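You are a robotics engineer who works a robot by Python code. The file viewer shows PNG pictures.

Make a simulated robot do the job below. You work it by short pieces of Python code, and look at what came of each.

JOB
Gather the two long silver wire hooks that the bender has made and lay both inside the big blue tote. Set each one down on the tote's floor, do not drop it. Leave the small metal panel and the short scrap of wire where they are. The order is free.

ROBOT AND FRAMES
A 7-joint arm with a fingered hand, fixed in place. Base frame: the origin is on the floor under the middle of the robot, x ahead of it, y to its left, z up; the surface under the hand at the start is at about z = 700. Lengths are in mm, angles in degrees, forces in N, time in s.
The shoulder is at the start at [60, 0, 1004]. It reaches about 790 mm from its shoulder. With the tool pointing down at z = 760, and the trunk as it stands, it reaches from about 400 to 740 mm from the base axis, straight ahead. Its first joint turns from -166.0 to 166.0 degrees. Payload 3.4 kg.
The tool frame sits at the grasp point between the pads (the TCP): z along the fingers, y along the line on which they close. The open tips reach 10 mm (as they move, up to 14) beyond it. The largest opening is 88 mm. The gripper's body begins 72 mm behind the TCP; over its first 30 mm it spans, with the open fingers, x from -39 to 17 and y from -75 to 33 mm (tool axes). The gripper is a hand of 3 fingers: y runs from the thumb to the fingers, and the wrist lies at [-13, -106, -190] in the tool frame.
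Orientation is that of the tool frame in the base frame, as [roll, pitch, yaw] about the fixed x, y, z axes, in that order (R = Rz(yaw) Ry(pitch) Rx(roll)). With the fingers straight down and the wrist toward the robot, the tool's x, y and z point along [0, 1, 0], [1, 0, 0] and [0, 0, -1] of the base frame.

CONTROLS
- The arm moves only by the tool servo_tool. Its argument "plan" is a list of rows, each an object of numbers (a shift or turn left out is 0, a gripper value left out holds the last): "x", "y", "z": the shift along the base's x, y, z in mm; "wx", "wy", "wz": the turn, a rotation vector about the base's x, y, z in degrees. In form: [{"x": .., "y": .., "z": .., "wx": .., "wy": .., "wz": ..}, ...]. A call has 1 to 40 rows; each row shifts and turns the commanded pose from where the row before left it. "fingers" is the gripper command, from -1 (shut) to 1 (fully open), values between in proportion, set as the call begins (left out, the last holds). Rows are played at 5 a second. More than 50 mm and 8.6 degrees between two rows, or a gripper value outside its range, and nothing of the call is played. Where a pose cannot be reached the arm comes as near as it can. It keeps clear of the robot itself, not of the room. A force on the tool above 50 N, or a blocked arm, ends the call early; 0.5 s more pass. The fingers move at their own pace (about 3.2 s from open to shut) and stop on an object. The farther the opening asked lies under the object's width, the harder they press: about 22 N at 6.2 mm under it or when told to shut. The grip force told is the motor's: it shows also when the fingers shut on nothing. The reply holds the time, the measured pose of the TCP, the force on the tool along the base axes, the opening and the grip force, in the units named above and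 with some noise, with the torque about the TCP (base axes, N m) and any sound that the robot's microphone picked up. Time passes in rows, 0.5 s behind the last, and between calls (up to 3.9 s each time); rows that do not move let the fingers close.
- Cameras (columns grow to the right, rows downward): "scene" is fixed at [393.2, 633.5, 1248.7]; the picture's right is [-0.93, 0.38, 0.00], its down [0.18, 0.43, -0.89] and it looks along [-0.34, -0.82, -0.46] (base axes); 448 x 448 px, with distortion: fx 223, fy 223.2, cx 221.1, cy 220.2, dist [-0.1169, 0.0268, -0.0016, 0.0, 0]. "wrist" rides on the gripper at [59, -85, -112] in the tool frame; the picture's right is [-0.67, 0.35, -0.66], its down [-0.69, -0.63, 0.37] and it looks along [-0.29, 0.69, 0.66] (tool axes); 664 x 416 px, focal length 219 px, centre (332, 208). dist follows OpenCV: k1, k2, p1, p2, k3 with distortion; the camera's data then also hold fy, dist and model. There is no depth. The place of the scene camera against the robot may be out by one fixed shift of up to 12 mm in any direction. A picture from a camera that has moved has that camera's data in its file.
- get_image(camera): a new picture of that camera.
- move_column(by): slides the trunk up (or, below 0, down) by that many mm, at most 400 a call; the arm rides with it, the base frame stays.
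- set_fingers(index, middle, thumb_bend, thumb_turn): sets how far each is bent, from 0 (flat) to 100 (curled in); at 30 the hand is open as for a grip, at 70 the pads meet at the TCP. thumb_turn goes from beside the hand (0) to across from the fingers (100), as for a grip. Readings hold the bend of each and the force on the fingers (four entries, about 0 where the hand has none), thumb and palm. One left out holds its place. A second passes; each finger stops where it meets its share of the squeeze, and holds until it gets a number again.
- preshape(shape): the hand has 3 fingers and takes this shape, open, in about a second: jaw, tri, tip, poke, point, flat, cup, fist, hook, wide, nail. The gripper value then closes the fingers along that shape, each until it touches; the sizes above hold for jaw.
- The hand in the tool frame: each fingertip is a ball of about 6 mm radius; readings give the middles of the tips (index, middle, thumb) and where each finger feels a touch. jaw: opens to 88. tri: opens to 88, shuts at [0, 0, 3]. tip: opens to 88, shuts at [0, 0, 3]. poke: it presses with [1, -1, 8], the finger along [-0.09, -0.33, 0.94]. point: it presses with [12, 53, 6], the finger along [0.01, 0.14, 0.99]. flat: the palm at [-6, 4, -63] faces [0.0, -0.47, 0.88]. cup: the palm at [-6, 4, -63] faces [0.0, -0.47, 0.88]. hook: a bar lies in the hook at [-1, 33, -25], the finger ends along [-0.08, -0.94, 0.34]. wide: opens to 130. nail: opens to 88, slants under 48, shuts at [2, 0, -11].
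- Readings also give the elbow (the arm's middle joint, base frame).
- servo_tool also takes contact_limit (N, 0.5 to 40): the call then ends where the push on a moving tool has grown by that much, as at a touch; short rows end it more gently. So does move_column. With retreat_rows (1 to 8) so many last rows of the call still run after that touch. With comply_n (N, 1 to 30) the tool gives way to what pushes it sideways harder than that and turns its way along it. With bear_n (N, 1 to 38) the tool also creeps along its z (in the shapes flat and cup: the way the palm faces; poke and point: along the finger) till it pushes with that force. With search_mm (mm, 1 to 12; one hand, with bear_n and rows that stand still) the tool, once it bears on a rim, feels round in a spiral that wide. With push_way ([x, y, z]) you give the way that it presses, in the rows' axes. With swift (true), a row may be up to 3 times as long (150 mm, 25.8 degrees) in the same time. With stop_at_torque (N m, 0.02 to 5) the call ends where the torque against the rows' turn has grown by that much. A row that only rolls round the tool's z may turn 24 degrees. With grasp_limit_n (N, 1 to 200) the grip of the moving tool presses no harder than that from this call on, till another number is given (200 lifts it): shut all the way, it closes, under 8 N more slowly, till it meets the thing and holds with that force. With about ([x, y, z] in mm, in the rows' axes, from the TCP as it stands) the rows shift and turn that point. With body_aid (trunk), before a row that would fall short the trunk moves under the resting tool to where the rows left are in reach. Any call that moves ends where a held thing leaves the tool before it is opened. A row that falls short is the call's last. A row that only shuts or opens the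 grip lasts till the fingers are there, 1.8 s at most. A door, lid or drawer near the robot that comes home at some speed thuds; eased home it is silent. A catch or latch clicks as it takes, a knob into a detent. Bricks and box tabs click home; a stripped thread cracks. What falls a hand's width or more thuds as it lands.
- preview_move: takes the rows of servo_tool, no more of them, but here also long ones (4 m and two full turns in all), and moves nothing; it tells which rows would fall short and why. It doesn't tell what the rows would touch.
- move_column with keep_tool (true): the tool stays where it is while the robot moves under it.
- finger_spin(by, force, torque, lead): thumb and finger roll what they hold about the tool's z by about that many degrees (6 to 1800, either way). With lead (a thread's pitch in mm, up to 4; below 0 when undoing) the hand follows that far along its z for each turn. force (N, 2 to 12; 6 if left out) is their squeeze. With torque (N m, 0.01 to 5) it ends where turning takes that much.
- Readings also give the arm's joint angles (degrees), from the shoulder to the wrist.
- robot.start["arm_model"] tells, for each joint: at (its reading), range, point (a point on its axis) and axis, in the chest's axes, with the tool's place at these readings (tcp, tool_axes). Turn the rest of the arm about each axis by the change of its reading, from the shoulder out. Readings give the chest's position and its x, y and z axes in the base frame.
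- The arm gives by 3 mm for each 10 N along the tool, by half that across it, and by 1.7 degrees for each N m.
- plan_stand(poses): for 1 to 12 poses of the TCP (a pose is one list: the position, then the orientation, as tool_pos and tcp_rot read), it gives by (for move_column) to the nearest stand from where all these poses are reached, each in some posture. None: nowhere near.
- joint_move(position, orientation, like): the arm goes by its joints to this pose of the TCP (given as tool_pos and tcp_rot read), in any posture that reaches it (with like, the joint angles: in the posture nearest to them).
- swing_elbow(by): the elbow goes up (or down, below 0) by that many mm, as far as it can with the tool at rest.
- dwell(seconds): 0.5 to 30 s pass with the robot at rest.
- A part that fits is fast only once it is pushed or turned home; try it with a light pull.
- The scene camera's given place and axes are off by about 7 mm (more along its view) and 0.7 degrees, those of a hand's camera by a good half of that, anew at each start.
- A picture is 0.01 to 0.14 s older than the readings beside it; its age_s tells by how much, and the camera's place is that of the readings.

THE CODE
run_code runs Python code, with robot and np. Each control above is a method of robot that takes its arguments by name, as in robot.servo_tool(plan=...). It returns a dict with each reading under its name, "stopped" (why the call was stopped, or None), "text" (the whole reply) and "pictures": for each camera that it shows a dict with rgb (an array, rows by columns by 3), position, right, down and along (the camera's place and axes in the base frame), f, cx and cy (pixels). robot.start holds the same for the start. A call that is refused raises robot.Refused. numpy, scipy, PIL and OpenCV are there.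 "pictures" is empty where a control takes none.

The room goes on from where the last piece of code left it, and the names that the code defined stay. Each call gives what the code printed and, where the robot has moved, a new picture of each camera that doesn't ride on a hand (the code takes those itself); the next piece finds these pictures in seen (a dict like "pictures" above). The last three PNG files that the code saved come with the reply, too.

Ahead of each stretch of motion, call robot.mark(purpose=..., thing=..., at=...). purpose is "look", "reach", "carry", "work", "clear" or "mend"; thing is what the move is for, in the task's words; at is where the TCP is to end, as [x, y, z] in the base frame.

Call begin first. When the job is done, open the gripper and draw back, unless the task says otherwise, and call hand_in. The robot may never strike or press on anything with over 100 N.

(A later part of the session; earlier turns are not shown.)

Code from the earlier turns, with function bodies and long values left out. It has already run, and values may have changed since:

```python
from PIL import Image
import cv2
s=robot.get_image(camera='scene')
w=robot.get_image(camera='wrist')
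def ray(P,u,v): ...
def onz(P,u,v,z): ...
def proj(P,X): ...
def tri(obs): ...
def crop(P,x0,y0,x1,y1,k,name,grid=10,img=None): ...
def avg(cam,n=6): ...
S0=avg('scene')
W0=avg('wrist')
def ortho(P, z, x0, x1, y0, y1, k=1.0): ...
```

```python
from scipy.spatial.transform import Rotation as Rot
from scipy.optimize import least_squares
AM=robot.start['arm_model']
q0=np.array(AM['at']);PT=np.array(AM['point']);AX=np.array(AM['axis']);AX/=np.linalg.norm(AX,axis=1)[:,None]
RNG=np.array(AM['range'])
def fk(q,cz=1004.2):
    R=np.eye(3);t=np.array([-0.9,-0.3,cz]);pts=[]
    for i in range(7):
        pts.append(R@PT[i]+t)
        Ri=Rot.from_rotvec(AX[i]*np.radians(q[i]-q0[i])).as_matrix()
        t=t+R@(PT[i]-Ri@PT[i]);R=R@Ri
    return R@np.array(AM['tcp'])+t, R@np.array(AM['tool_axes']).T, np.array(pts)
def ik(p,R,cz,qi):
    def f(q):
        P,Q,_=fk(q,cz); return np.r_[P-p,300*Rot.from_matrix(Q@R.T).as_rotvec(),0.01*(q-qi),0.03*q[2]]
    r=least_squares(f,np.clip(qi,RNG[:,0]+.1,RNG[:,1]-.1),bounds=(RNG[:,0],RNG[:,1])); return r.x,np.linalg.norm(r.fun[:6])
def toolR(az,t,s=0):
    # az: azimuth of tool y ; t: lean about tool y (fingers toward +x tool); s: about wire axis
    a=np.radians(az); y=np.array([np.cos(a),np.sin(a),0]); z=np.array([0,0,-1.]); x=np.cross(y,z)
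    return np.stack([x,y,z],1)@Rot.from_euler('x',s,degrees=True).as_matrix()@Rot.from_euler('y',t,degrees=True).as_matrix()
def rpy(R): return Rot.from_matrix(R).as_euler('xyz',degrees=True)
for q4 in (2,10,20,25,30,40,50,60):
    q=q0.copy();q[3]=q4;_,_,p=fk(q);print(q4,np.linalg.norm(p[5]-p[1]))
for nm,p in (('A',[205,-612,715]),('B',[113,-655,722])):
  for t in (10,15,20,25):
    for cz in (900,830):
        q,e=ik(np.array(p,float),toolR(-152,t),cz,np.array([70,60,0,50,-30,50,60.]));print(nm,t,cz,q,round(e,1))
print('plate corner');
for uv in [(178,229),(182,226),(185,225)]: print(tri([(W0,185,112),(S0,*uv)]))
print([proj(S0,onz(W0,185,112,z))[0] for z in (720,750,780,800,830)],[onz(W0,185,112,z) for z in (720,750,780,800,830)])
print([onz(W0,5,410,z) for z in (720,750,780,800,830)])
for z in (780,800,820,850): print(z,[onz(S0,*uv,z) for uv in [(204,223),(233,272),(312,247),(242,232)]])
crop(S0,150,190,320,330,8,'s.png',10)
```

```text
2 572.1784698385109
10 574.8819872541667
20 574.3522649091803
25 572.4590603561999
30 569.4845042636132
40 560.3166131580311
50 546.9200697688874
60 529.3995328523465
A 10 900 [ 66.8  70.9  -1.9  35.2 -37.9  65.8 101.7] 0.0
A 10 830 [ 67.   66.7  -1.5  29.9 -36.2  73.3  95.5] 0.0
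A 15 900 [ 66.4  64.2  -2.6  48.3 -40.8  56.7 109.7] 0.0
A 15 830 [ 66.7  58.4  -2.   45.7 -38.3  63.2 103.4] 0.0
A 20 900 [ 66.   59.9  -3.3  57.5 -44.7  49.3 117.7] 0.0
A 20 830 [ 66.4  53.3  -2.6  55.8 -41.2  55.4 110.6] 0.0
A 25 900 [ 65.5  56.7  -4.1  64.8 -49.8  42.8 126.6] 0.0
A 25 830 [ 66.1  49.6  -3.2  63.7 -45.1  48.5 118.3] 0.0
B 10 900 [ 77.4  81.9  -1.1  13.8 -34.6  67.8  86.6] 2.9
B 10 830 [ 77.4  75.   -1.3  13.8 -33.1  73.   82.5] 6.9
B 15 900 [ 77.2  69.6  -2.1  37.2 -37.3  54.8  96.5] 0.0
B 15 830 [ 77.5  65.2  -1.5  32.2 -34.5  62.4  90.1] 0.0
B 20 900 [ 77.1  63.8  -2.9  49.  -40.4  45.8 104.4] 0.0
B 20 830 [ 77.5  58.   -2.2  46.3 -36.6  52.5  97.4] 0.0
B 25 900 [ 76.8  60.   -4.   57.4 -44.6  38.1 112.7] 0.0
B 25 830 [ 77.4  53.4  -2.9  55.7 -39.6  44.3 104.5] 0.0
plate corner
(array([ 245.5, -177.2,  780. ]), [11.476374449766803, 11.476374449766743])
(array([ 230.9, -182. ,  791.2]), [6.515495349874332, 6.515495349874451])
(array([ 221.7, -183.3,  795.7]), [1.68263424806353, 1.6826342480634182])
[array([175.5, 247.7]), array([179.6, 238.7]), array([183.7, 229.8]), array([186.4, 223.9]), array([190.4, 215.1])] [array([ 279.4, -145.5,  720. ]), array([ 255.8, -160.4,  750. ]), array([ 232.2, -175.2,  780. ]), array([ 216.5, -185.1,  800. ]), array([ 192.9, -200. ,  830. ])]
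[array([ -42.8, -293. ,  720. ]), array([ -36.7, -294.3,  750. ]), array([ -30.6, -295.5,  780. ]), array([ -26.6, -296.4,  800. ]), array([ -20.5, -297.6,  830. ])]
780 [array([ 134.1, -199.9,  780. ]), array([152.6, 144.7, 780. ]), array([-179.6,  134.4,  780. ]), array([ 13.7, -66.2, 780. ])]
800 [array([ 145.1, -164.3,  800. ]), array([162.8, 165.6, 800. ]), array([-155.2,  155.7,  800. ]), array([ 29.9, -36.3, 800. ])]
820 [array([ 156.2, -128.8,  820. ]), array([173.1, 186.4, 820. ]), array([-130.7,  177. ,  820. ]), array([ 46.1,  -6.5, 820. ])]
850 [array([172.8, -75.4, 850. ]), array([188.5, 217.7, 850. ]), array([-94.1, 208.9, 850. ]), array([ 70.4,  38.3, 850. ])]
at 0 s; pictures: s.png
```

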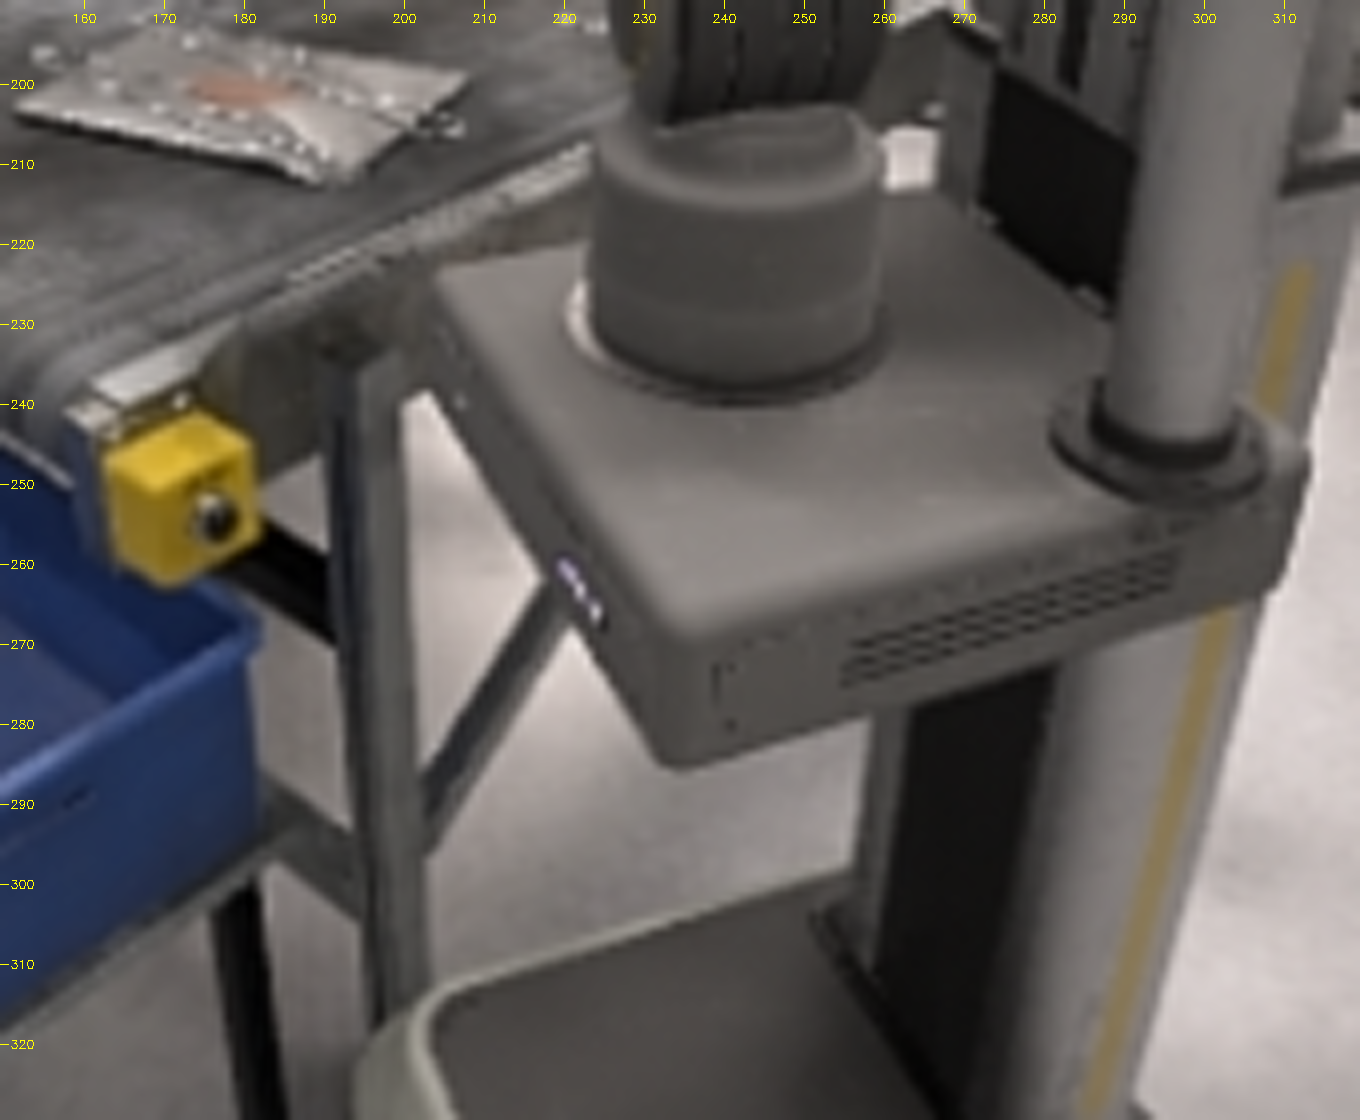

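```python
print(tri([(W0,60,77),(S0,203,238)]))
for z in (740,760,780): print(onz(W0,60,77,z),onz(W0,1,90,z))
last=robot.start
def pose(r=None):
    r=r or last
    return np.array(r['tool_pos'],float),Rot.from_euler('xyz',r['tcp_rot'],degrees=True).as_matrix()
def rows_from(ps,Rs):
    out=[]
    for i in range(1,len(ps)):
        d=ps[i]-ps[i-1];w=np.degrees(Rot.from_matrix(Rs[i]@Rs[i-1].T).as_rotvec())
        out.append(dict(x=float(d[0]),y=float(d[1]),z=float(d[2]),wx=float(w[0]),wy=float(w[1]),wz=float(w[2])))
    return out
def ease(n,ramp=3):
    v=np.array([min(1,(i+1)/(ramp+1),(n-i)/(ramp+1)) for i in range(n)]);return np.r_[0,np.cumsum(v)/v.sum()]
def line(p1,R1,n,ramp=3):
    p0,R0=pose(); R1=R0 if R1 is None else R1
    w=Rot.from_matrix(R1@R0.T).as_rotvec(); s=ease(n,ramp)
    return rows_from([p0+(np.array(p1)-p0)*a for a in s],[Rot.from_rotvec(w*a).as_matrix()@R0 for a in s])
def show(r):
    global last
    last=r; print({k:r[k] for k in r if k not in('pictures','text','chest axes')})
RA=toolR(-151.5,17)
plan=line([200,-610,935],RA,22)
print(max(np.linalg.norm([r['wx'],r['wy'],r['wz']]) for r in plan))
print(robot.preview_move(plan=plan)['text'])
D=np.array([.45,-.893,0]);N=np.array([.893,.45,0])
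for n_,d_,az in [(310,540,-120),(330,520,-125),(270,540,-140),(340,520,-140),(340,520,-130)]:
    p=N*n_+D*d_+[0,0,395]
    for cz in (850,800,750):
        q,e=ik(p,toolR(az,17),cz,np.array([25,90,0,50,-30,50,100.]));print(n_,d_,az,cz,p,q,round(e,1),fk(q,cz)[2][[3,5]].ravel())
```

```text
(array([168.6, -96.9, 769.1]), [4.134289146060941, 4.134289146061013])
[179.4 -73.7 740. ] [130.6 -76.1 740. ]
[169.2 -88.9 760. ] [123.5 -91.2 760. ]
[ 159.  -104.2  780. ] [ 116.5 -106.3  780. ]
7.995508379672058
every row is in reach
fingertips at the last pose, as now bent (base frame): [[159.0, -637.0, 936.0], [152.0, -626.0, 931.0], [244.0, -585.0, 936.0]]
310 540 -120 850 [ 519.8 -342.7  395. ] [ 25.  108.7  -2.6  18.5 -48.4  52.  132.5] 0.0 [ 272.8 -101.2  734.   514.2 -217.1  572.9]
310 540 -120 800 [ 519.8 -342.7  395. ] [ 23.7  89.1  -3.9  46.3 -52.   46.3 140.1] 0.0 [ 298.  -107.2  769.9  514.2 -217.2  572.9]
310 540 -120 750 [ 519.8 -342.7  395. ] [ 23.3  78.   -4.1  57.8 -52.2  45.9 140.2] 0.0 [ 299.6 -105.9  771.   514.2 -217.2  572.9]
330 520 -125 850 [ 528.7 -315.9  395. ] [ 21.6 111.1  -2.5  13.8 -45.4  58.5 135.8] 5.1 [ 274.   -86.4  724.6  528.5 -188.8  575. ]
330 520 -125 800 [ 528.7 -315.9  395. ] [ 20.5  91.6  -3.3  41.1 -48.   53.3 142.3] 0.0 [ 302.3  -92.7  758.5  534.  -190.3  572.9]
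330 520 -125 750 [ 528.7 -315.9  395. ] [ 20.   79.8  -3.6  53.9 -48.4  52.4 142.9] 0.0 [ 305.9  -91.9  762.5  534.  -190.3  572.9]
270 540 -140 850 [ 484.1 -360.7  395. ] [ 27.3 110.7  -2.9  13.8 -42.3  63.5 141.4] 12.5 [ 265.  -107.8  726.1  508.8 -235.7  578.3]
270 540 -140 800 [ 484.1 -360.7  395. ] [ 26.6  96.3  -2.8  31.8 -43.4  62.1 143.9] 0.0 [ 287.3 -116.   737.6  521.8 -240.8  572.9]
270 540 -140 750 [ 484.1 -360.7  395. ] [ 26.   82.7  -3.4  47.9 -43.8  59.9 145.6] 0.0 [ 295.3 -116.9  749.1  521.8 -240.8  572.9]
340 520 -140 850 [ 537.6 -311.4  395. ] [ 20.1 109.7  -4.5  13.8 -38.3  65.9 145.1] 33.8 [ 278.5  -82.9  730.3  538.5 -181.4  587.4]
340 520 -140 800 [ 537.6 -311.4  395. ] [ 20.1 105.1  -2.8  13.8 -39.   71.3 142.1] 16.2 [ 287.1  -85.2  699.1  557.2 -186.2  578.7]
340 520 -140 750 [ 537.6 -311.4  395. ] [ 20.2 100.3  -1.6  13.8 -39.3  76.5 138.9] 1.9 [ 294.4  -87.3  669.7  573.1 -190.8  573.4]
340 520 -130 850 [ 537.6 -311.4  395. ] [ 20.4 110.5  -3.4  13.8 -42.7  61.2 139.2] 18.0 [ 276.7  -83.1  727.1  534.4 -181.7  580.4]
340 520 -130 800 [ 537.6 -311.4  395. ] [ 20.3 103.4  -2.   18.2 -43.1  65.1 137.1] 0.0 [ 289.7  -86.5  706.5  553.9 -186.7  572.9]
340 520 -130 750 [ 537.6 -311.4  395. ] [ 19.5  85.2  -2.9  42.9 -44.4  60.  141.8] 0.0 [ 306.8  -89.3  737.6  553.9 -186.7  572.9]
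at 0 s; pictures: scene
```

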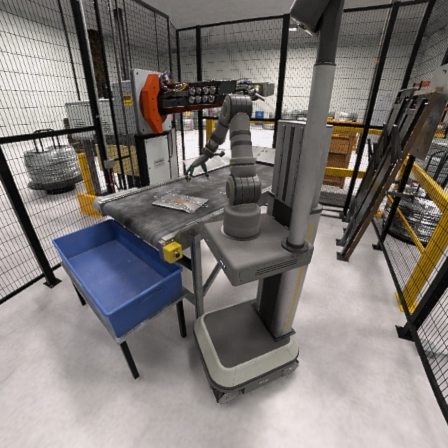

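```python
robot.mark(purpose='reach',thing='first long silver wire hook',at=[203,-612,722])
show(robot.preshape(shape='nail'))
show(robot.servo_tool(plan=line([200,-610,935],RA,22),fingers=-0.6))
W1=avg('wrist',4);S1=avg('scene',4)
print({k:v for k,v in W1.items() if k!='rgb'})
Image.fromarray(W1['rgb']).resize((1328,832),Image.LANCZOS).save('w.png')
Image.fromarray(ortho(W1,715,-100,400,-950,-350,2)).save('w2.png')
```

```text
{'stopped': None, 't': 0.9, 'tool_pos': [110.3, -368.5, 933.4], 'tcp_rot': [179.9, -0.1, 90.1], 'ft_force': [-0.1, -0.1, -0.2], 'ft_torque': [0.01, -0.01, 0.0], 'width': 88.2, 'grip_force': 0.0, 'shape': 'nail', 'bend': [31.0, 90.0, 33.0, 97.0], 'finger forces': [0.0, 0.1, 0.0, 0.0, 0.0, 0.0], 'fingertips': [[0.3, 48.6, 1.6], [-7.8, -2.7, -34.6], [0.9, -49.9, 0.7]], 'joint angles': [98.5, 14.3, 0.2, 105.3, 38.9, 71.4, -114.8], 'elbow': [46.5, -96.9, 1247.0], 'trunk travel left (down, up)': [-477.0, 113.0], 'chest position': [-0.9, -0.3, 1004.2]}
{'stopped': None, 't': 6.2, 'tool_pos': [200.0, -609.1, 935.4], 'tcp_rot': [-179.9, -16.8, -61.7], 'ft_force': [0.1, 0.5, 0.5], 'ft_torque': [0.02, 0.0, 0.0], 'width': 17.5, 'grip_force': 0.2, 'shape': 'nail', 'bend': [72.0, 93.0, 50.0, 100.0], 'finger forces': [0.1, 0.0, 0.0, 0.0, 0.0, 0.1], 'fingertips': [[2.1, 14.7, -10.9], [-8.3, -3.1, -39.3], [1.7, -15.3, -10.8]], 'joint angles': [44.3, 64.9, -63.4, 48.2, 23.3, 61.8, 79.4], 'elbow': [212.5, -193.2, 1100.2], "joints allow a turn about the tool's z of": [10.0, -140.0], 'trunk travel left (down, up)': [-477.0, 113.0], 'chest position': [-0.3, -0.3, 1004.6]}
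{'position': array([ 284.1, -589. , 1059.5]), 'right': array([-0.7,  0.6,  0.4]), 'down': array([ 0.3,  0.8, -0.5]), 'along': array([-0.6, -0.3, -0.7]), 'f': 219.3, 'cx': 332.0, 'cy': 208.0, 'age_s': 0.101}
at 6 s; pictures: scene, w.png, w2.png
```

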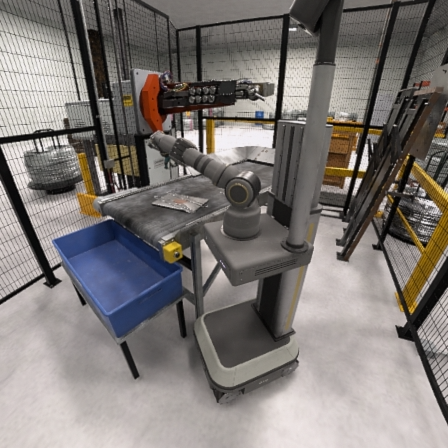

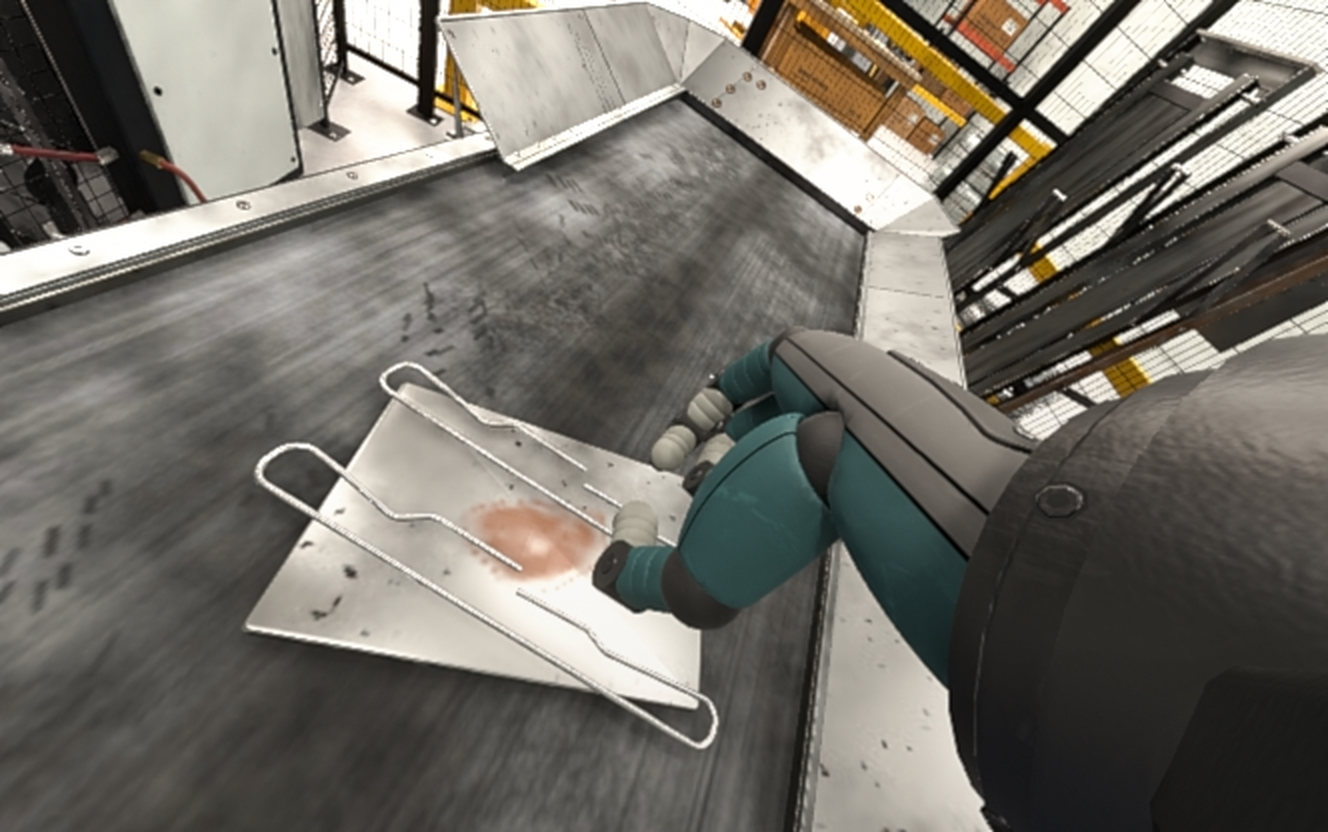

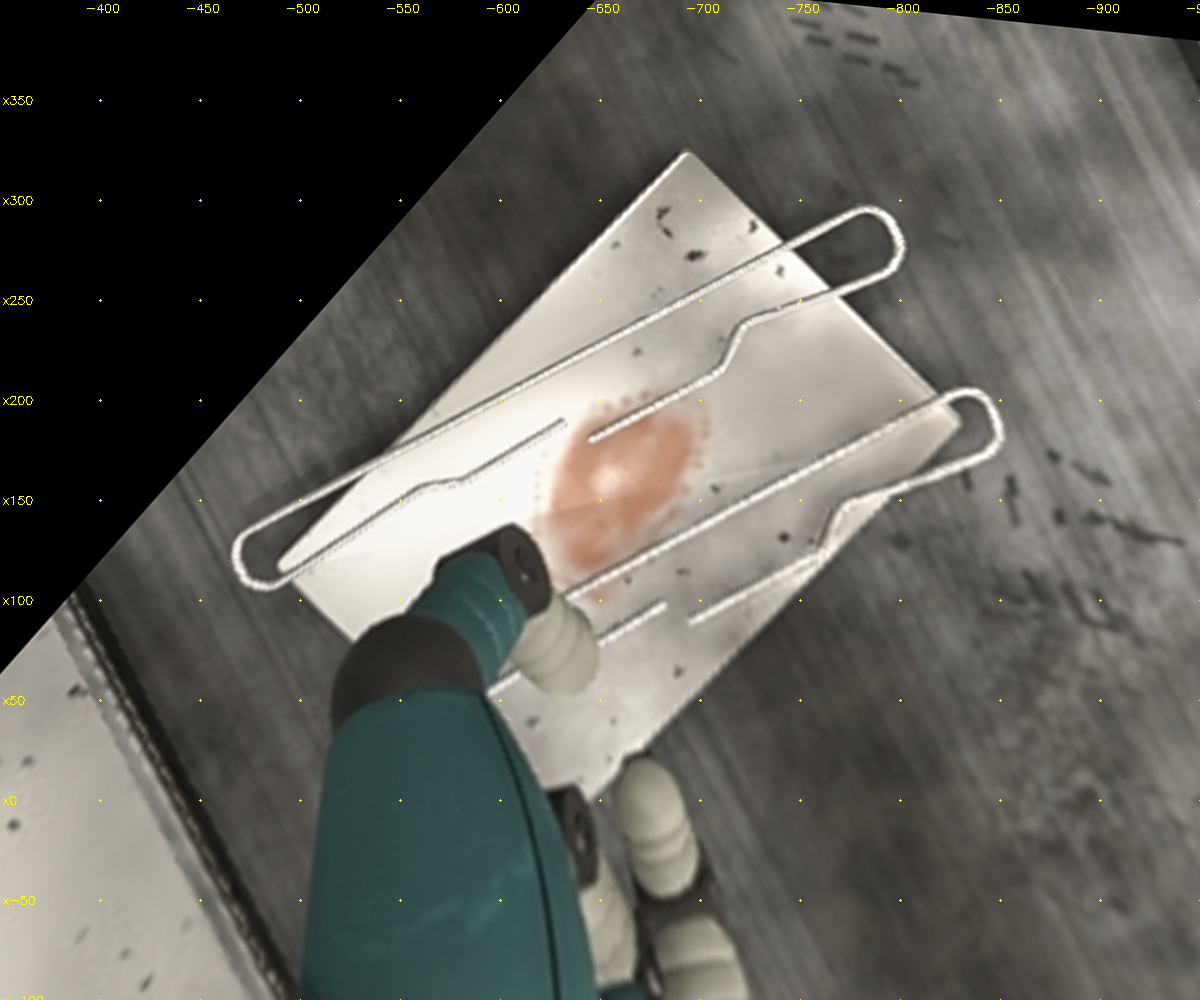

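```python
r1=last
show(robot.move_column(by=-135))
r2=last
W2=avg('wrist',4);S2=avg('scene',4)
print({k:v for k,v in W2.items() if k!='rgb'})
Image.fromarray(W2['rgb']).resize((1328,832),Image.LANCZOS).save('w.png')
Image.fromarray(ortho(W2,715,-100,400,-950,-350,2)).save('w2.png')
crop(S2,120,130,300,280,7,'s.png')
```

```text
{'stopped': None, 't': 8.4, 'tool_pos': [198.7, -609.3, 801.9], 'tcp_rot': [-179.9, -16.8, -61.6], 'ft_force': [-0.6, 1.0, 0.6], 'ft_torque': [0.02, -0.01, -0.01], 'width': 17.5, 'grip_force': 0.0, 'shape': 'nail', 'bend': [72.0, 93.0, 50.0, 100.0], 'finger forces': [0.1, 0.0, 0.1, 0.0, 0.0, 0.1], 'fingertips': [[2.1, 14.7, -10.9], [-8.3, -3.1, -39.3], [1.7, -15.3, -10.8]], 'joint angles': [44.4, 64.7, -63.0, 48.2, 22.9, 61.7, 79.4], 'elbow': [214.1, -192.1, 968.4], 'trunk travel left (down, up)': [-342.0, 248.0], 'chest position': [0.6, -0.6, 868.6]}
{'position': array([ 283.9, -589.1,  925.6]), 'right': array([-0.7,  0.6,  0.4]), 'down': array([ 0.3,  0.8, -0.5]), 'along': array([-0.6, -0.3, -0.7]), 'f': 219.3, 'cx': 332.0, 'cy': 208.0, 'age_s': 0.088}
at 8 s; pictures: scene, w.png, w2.png, s.png
```

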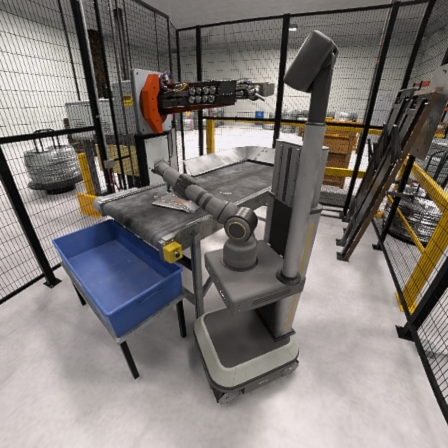

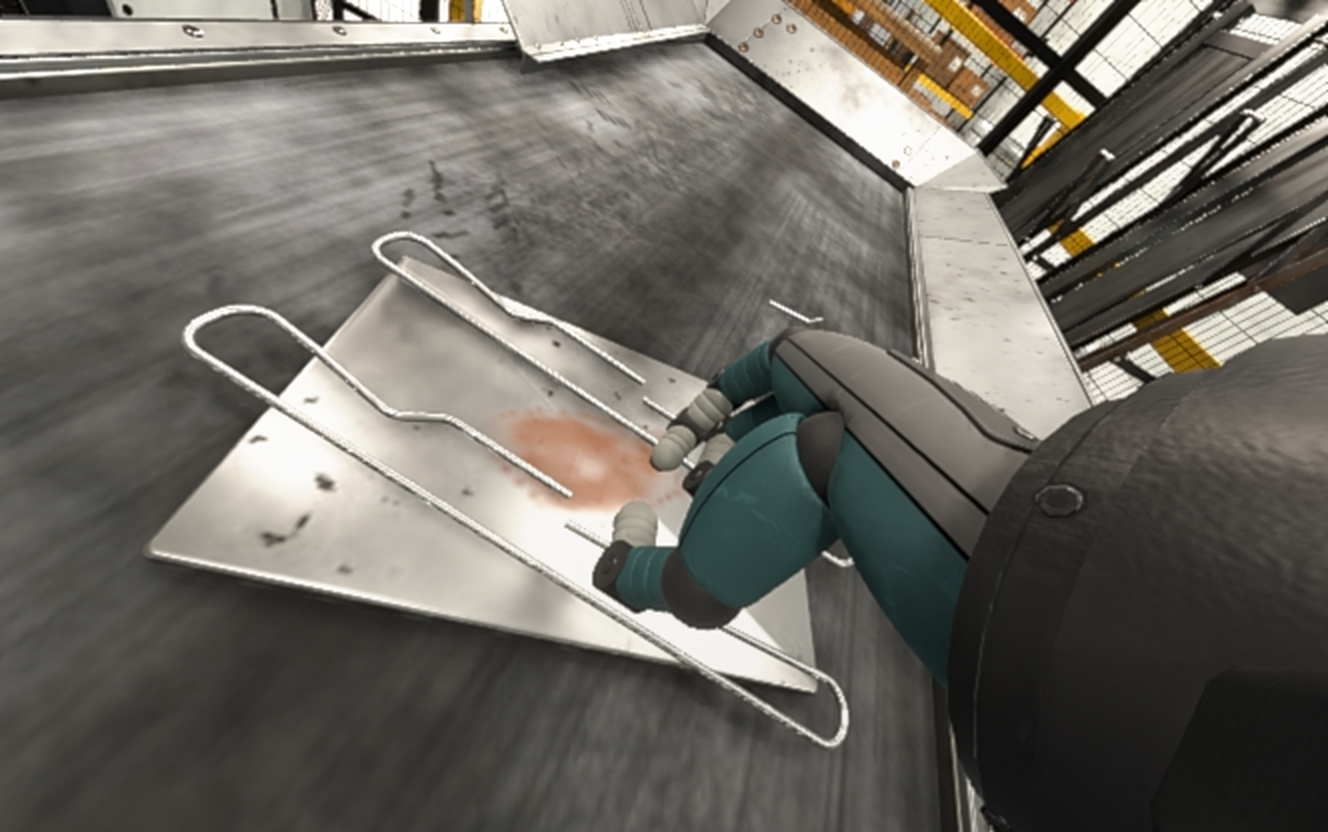

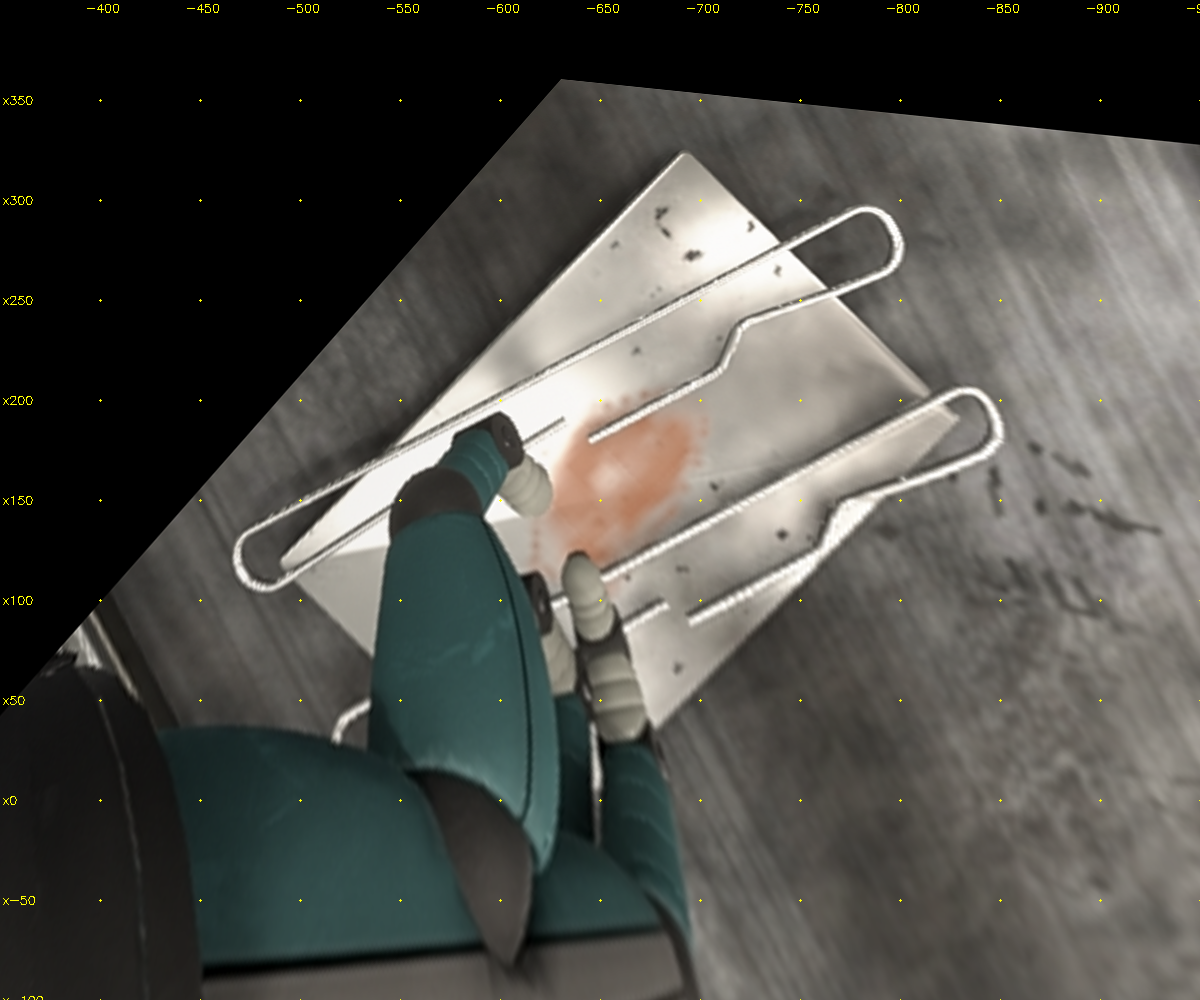

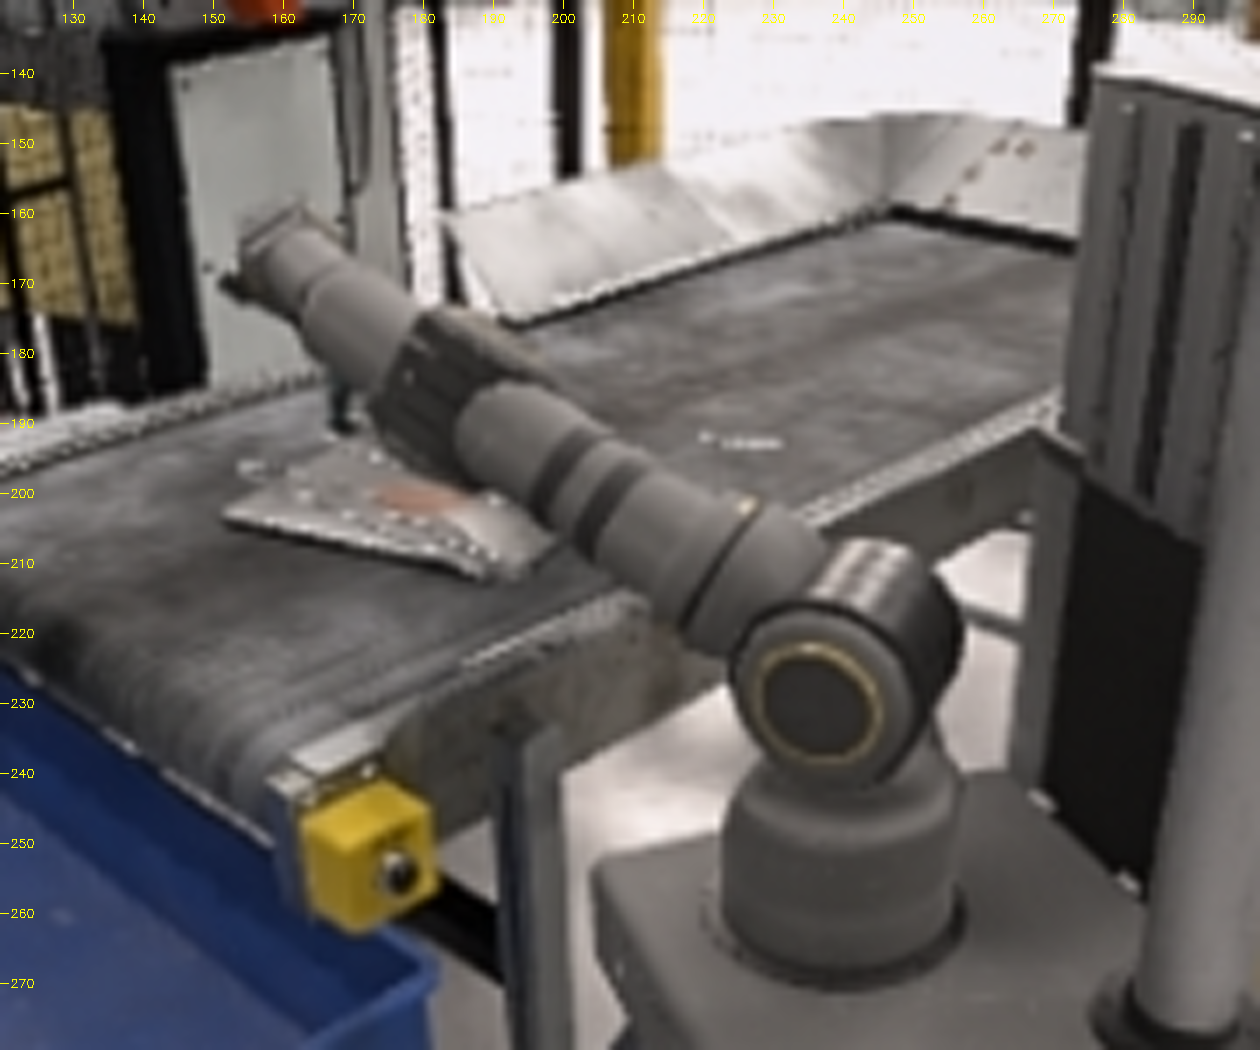

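```python
p,R=pose(r2)
tips=[p+R@np.array(t) for t in r2['fingertips']]
print(proj(W2,tips), [(t-W2['position'])@W2['along'] for t in tips])
def sphere_outline(P,c,r=6,n=24):
    v=c-P['position'];v/=np.linalg.norm(v);a=np.cross(v,[0,0,1.]);a/=np.linalg.norm(a);b=np.cross(v,a)
    th=np.linspace(0,2*np.pi,n,endpoint=False);return proj(P,c+r*(np.outer(np.cos(th),a)+np.outer(np.sin(th),b)))
def crop2(P,x0,y0,x1,y1,k,name,pts=(),grid=10):
    crop(P,x0,y0,x1,y1,k,name,grid);im=np.array(Image.open(name))
    for u,v in pts: cv2.circle(im,(int((u-x0+.5)*k),int((v-y0+.5)*k)),2,(255,0,0),-1)
    Image.fromarray(im).save(name)
crop2(W2,280,190,380,310,9,'w.png',np.vstack([sphere_outline(W2,t) for t in tips]))
p,R=pose(robot.start)
tips0=[p+R@np.array(t) for t in robot.start['fingertips']]
crop2(W0,255,180,385,345,7,'w2.png',np.vstack([sphere_outline(W0,t) for t in tips0]))
for P,r in ((W0,robot.start),(W1,r1),(W2,r2)):
    p,R=pose(r);print(R.T@(P['position']-p),np.round(R.T@np.stack([P['right'],P['down'],P['along']],1),4).tolist())
```

```text
[[340.  225.9]
 [376.3 244.1]
 [324.1 260.9]] [np.float64(151.45607358249362), np.float64(123.32013119936582), np.float64(130.7782209441104)]
[  61.6  -86.8 -111.7] [[-0.6696, -0.685, -0.2871], [0.3462, -0.6298, 0.6953], [-0.6571, 0.3663, 0.6588]]
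[  57.1  -83.8 -112.2] [[-0.6693, -0.6859, -0.2854], [0.3492, -0.6295, 0.6942], [-0.6558, 0.365, 0.6609]]
[  57.5  -84.7 -111.7] [[-0.6689, -0.6863, -0.2856], [0.3481, -0.6287, 0.6953], [-0.6568, 0.3656, 0.6595]]
at 8 s; pictures: w.png, w2.png
```

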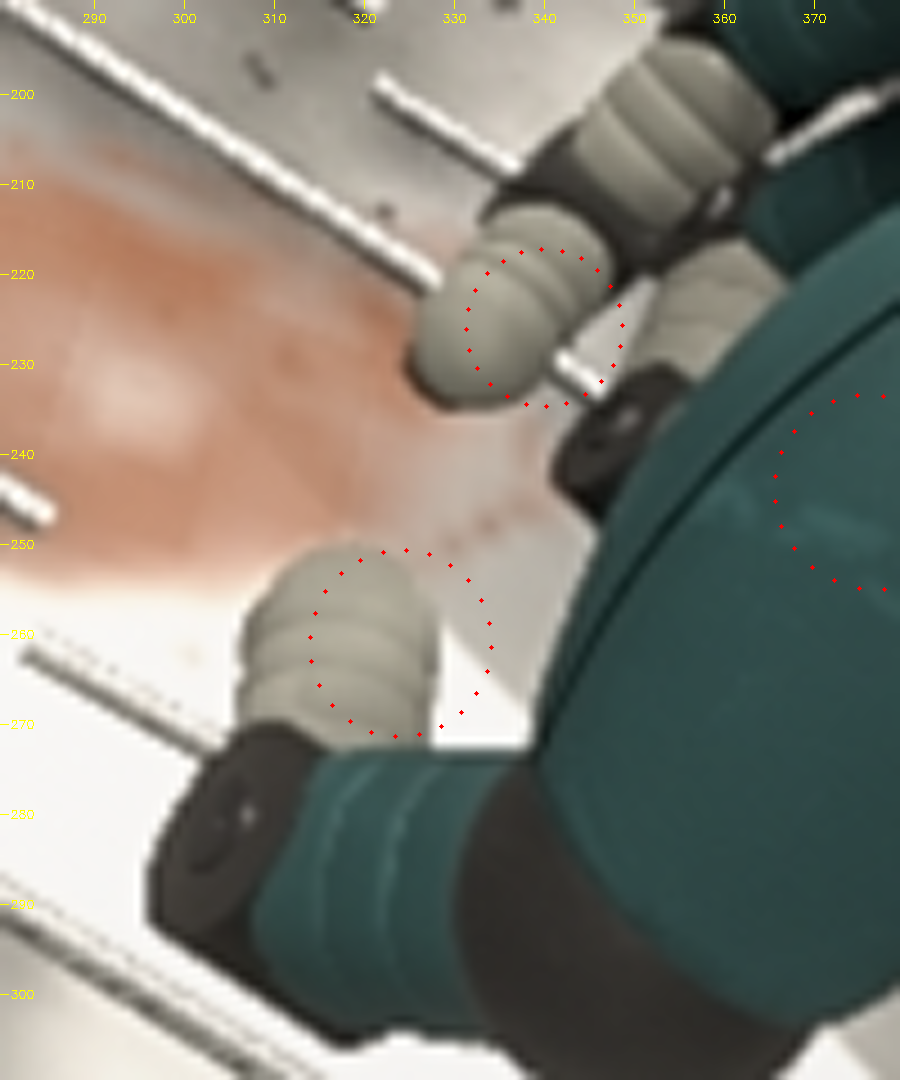

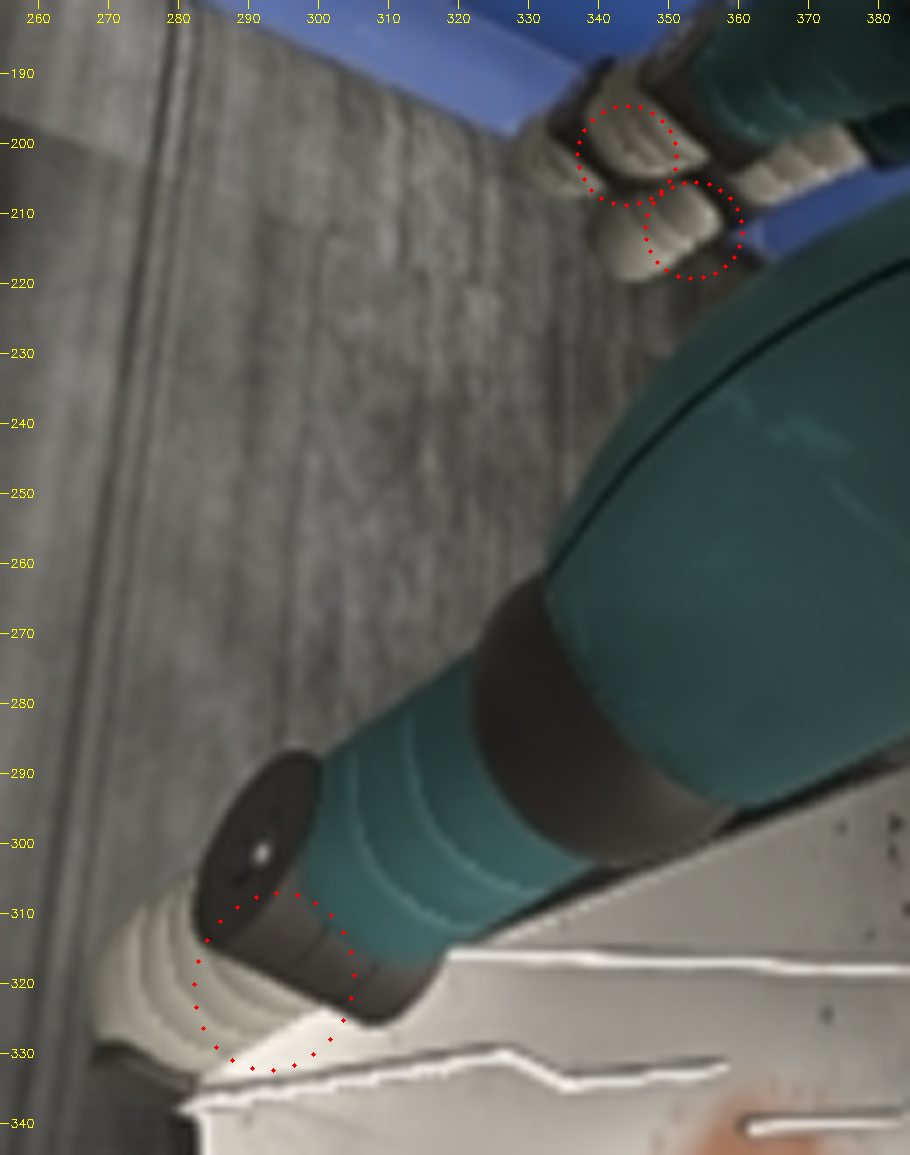

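```python
def o2uv(P,px,py): return proj(P,[400-py/2,-350-px/2,715])[0]
O=[ortho(P,715,-100,400,-950,-350,2) for P in (W0,W1,W2)]
def refine(im,px,py,r=8):
    g=cv2.medianBlur(im,5).astype(float).mean(2)
    for _ in range(3):
        x,y=int(round(px)),int(round(py));a=g[y-r:y+r+1,x-r:x+r+1];bg=np.percentile(a,75);w=np.clip(bg-a-0.35*(bg-a.min()),0,None)
        yy,xx=np.mgrid[-r:r+1,-r:r+1];px=x+(w*xx).sum()/w.sum();py=y+(w*yy).sum()/w.sum()
    return px,py
F={'a':[(668,273),(695,256),(692,255)],'b':[(635,231),(662,213),(661,212)],'c':[(610,369),(637,351),(636,351)],'d':[(753,288),(780,271),(778,270)],
'e':[(758,554),(784,538),(782,535)],'f':[(689,505),(715,488),(714,486)],'g':[(657,588),(683,572),(682,569)],'h':[(588,262),(615,245),(615,245)],
'A1':[(544,433),(563,422),(563,421)],'A2':[(567,453),(590,440),(589,441)],'B1':[(650,613),(665,605),(667,604)],'B2':[(670,633),(690,623),(690,622)]}
OBS={}
for k,v in F.items():
    if k.islower(): v=[refine(O[i],*v[i],r=11 if k=='a' else 8) for i in range(3)]
    OBS[k]=[o2uv(P,*v[i]) for i,P in enumerate((W0,W1,W2))]
def rd(n=5):
    rs=[robot.get_image(camera='wrist') for i in range(n)];return rs
rs=rd(3);print([ (r.get('tool_pos'),r.get('tcp_rot'),r['pictures']['wrist']['position']) for r in rs])
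C0=np.array([59,-85,-112.]);Rc0=pose(r2)[1].T@np.stack([W2['right'],W2['down'],W2['along']],1);Rc0=Rot.from_matrix(Rc0).as_matrix()
def mkcam(p,R,h,rgb=None):
    M=R@Rot.from_rotvec(np.radians(h[3:6])).as_matrix()@Rc0
    return dict(position=p+R@(C0+h[:3]),right=M[:,0],down=M[:,1],along=M[:,2],f=219.3,cx=331.5,cy=207.5,rgb=rgb)
def toolR_of(P): return Rot.from_matrix(np.stack([P['right'],P['down'],P['along']],1)@Rc0.T).as_matrix()
PS=[(pose(r)[0],toolR_of(P)) for P,r in ((W0,robot.start),(W1,r1),(W2,r2))]
TIP=[([2.1,14.7,-10.9],(333.3,226.7),1),([1.7,-15.3,-10.8],(317.5,260.5),1),([0.9,-49.9,0.7],(279.5,320),2.5),([5,49.5,2.2],(334,201),2),([-8.4,50.1,3.2],(345.5,213),2)]
keys=list(OBS)
def res(x,usetips=True):
    h=x[:6];dp=x[6:15].reshape(3,3);X=x[15:].reshape(-1,3);out=[h[:3]/3,h[3:]/0.3,dp.ravel()/0.4]
    for i in range(3):
        c=mkcam(PS[i][0]+dp[i],PS[i][1],h);out.append(((proj(c,X)-np.array([OBS[k][i] for k in keys]))/np.array([.25 if k.islower() else .5 for k in keys])[:,None]).ravel())
    c=mkcam(np.zeros(3),np.eye(3),h)
    if usetips:
        for t,uv,s in TIP: out.append((proj(c,t)[0]-uv)/s)
    return np.concatenate(out)
X0=np.array([onz(W1,*OBS[k][1],712) for k in keys])
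for ut in (False,True):
    sol=least_squares(res,np.r_[np.zeros(15),X0.ravel()],args=(ut,));H=sol.x[:6]
    print(np.round(H,2).tolist(),sol.cost,sol.x[6:15]);FX=dict(zip(keys,sol.x[15:].reshape(-1,3)));print(FX)
    print([proj(mkcam(np.zeros(3),np.eye(3),H),t)[0]-uv for t,uv,s in TIP])
dp=sol.x[6:15].reshape(3,3)
C=[mkcam(PS[i][0]+dp[i],PS[i][1],H,P['rgb']) for i,P in enumerate((W0,W1,W2))]
```

```text
[(None, None, array([ 283.9, -589.1,  925.6])), (None, None, array([ 283.9, -589.1,  925.6])), (None, None, array([ 283.9, -589.1,  925.6]))]
[-3.12, 0.56, -0.5, -0.15, 0.02, -0.04] 4.8488970027329765 [ 0.  -0.  -0.  -0.2 -0.1  0.1  0.2  0.1 -0.1]
{'a': array([ 270.7, -696.5,  710.8]), 'b': array([ 292.5, -680.6,  710.6]), 'c': array([ 222.1, -667.9,  711. ]), 'd': array([ 262.9, -739.8,  711.3]), 'e': array([ 127.7, -742.1,  711.1]), 'f': array([ 152.3, -707.4,  711.8]), 'g': array([ 110.3, -690.8,  711.2]), 'h': array([ 276.1, -657. ,  710.8]), 'A1': array([ 187.4, -629.8,  714.8]), 'A2': array([ 177.6, -643. ,  714.2]), 'B1': array([  96.6, -680.9,  716.4]), 'B2': array([  86.9, -693. ,  715.2])}
[array([ 3.4, -1.7]), array([ 2.8, -0.6]), array([ 2.7, -1.7]), array([ 3.6, -1.8]), array([ 1.8, -2.9])]
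[-3.05, 0.64, -3.53, -0.17, 0.05, -0.01] 6.436896225115149 [-0.  -0.  -0.  -0.2 -0.   0.1  0.2  0.  -0. ]
{'a': array([ 270.2, -695.8,  714.2]), 'b': array([ 292. , -679.9,  714. ]), 'c': array([ 221.7, -667.2,  714.4]), 'd': array([ 262.5, -739.1,  714.6]), 'e': array([ 127.4, -741.3,  714.5]), 'f': array([ 152. , -706.6,  715.2]), 'g': array([ 110.1, -690. ,  714.6]), 'h': array([ 275.7, -656.4,  714.2]), 'A1': array([ 187.2, -629.2,  718.1]), 'A2': array([ 177.4, -642.3,  717.6]), 'B1': array([  96.5, -680.1,  719.8]), 'B2': array([  86.7, -692.2,  718.5])}
[array([ 0.5, -0.2]), array([-0.2,  0.7]), array([-0.1, -1.3]), array([ 1.2, -0.3]), array([-0.6, -1.5])]
at 8 s; pictures: none, as the robot has not moved
```

```python
Os=[ortho(c,717,0,330,-880,-440,3) for c in C]
Image.fromarray(Os[1]).save('w.png')
Image.fromarray(np.stack([o.mean(2) for o in Os],2).astype(np.uint8)).save('w2.png')
Image.fromarray(ortho(C[2],717,160,260,-690,-570,10)).save('s.png')
```

```text
at 8 s; pictures: w.png, w2.png, s.png
```

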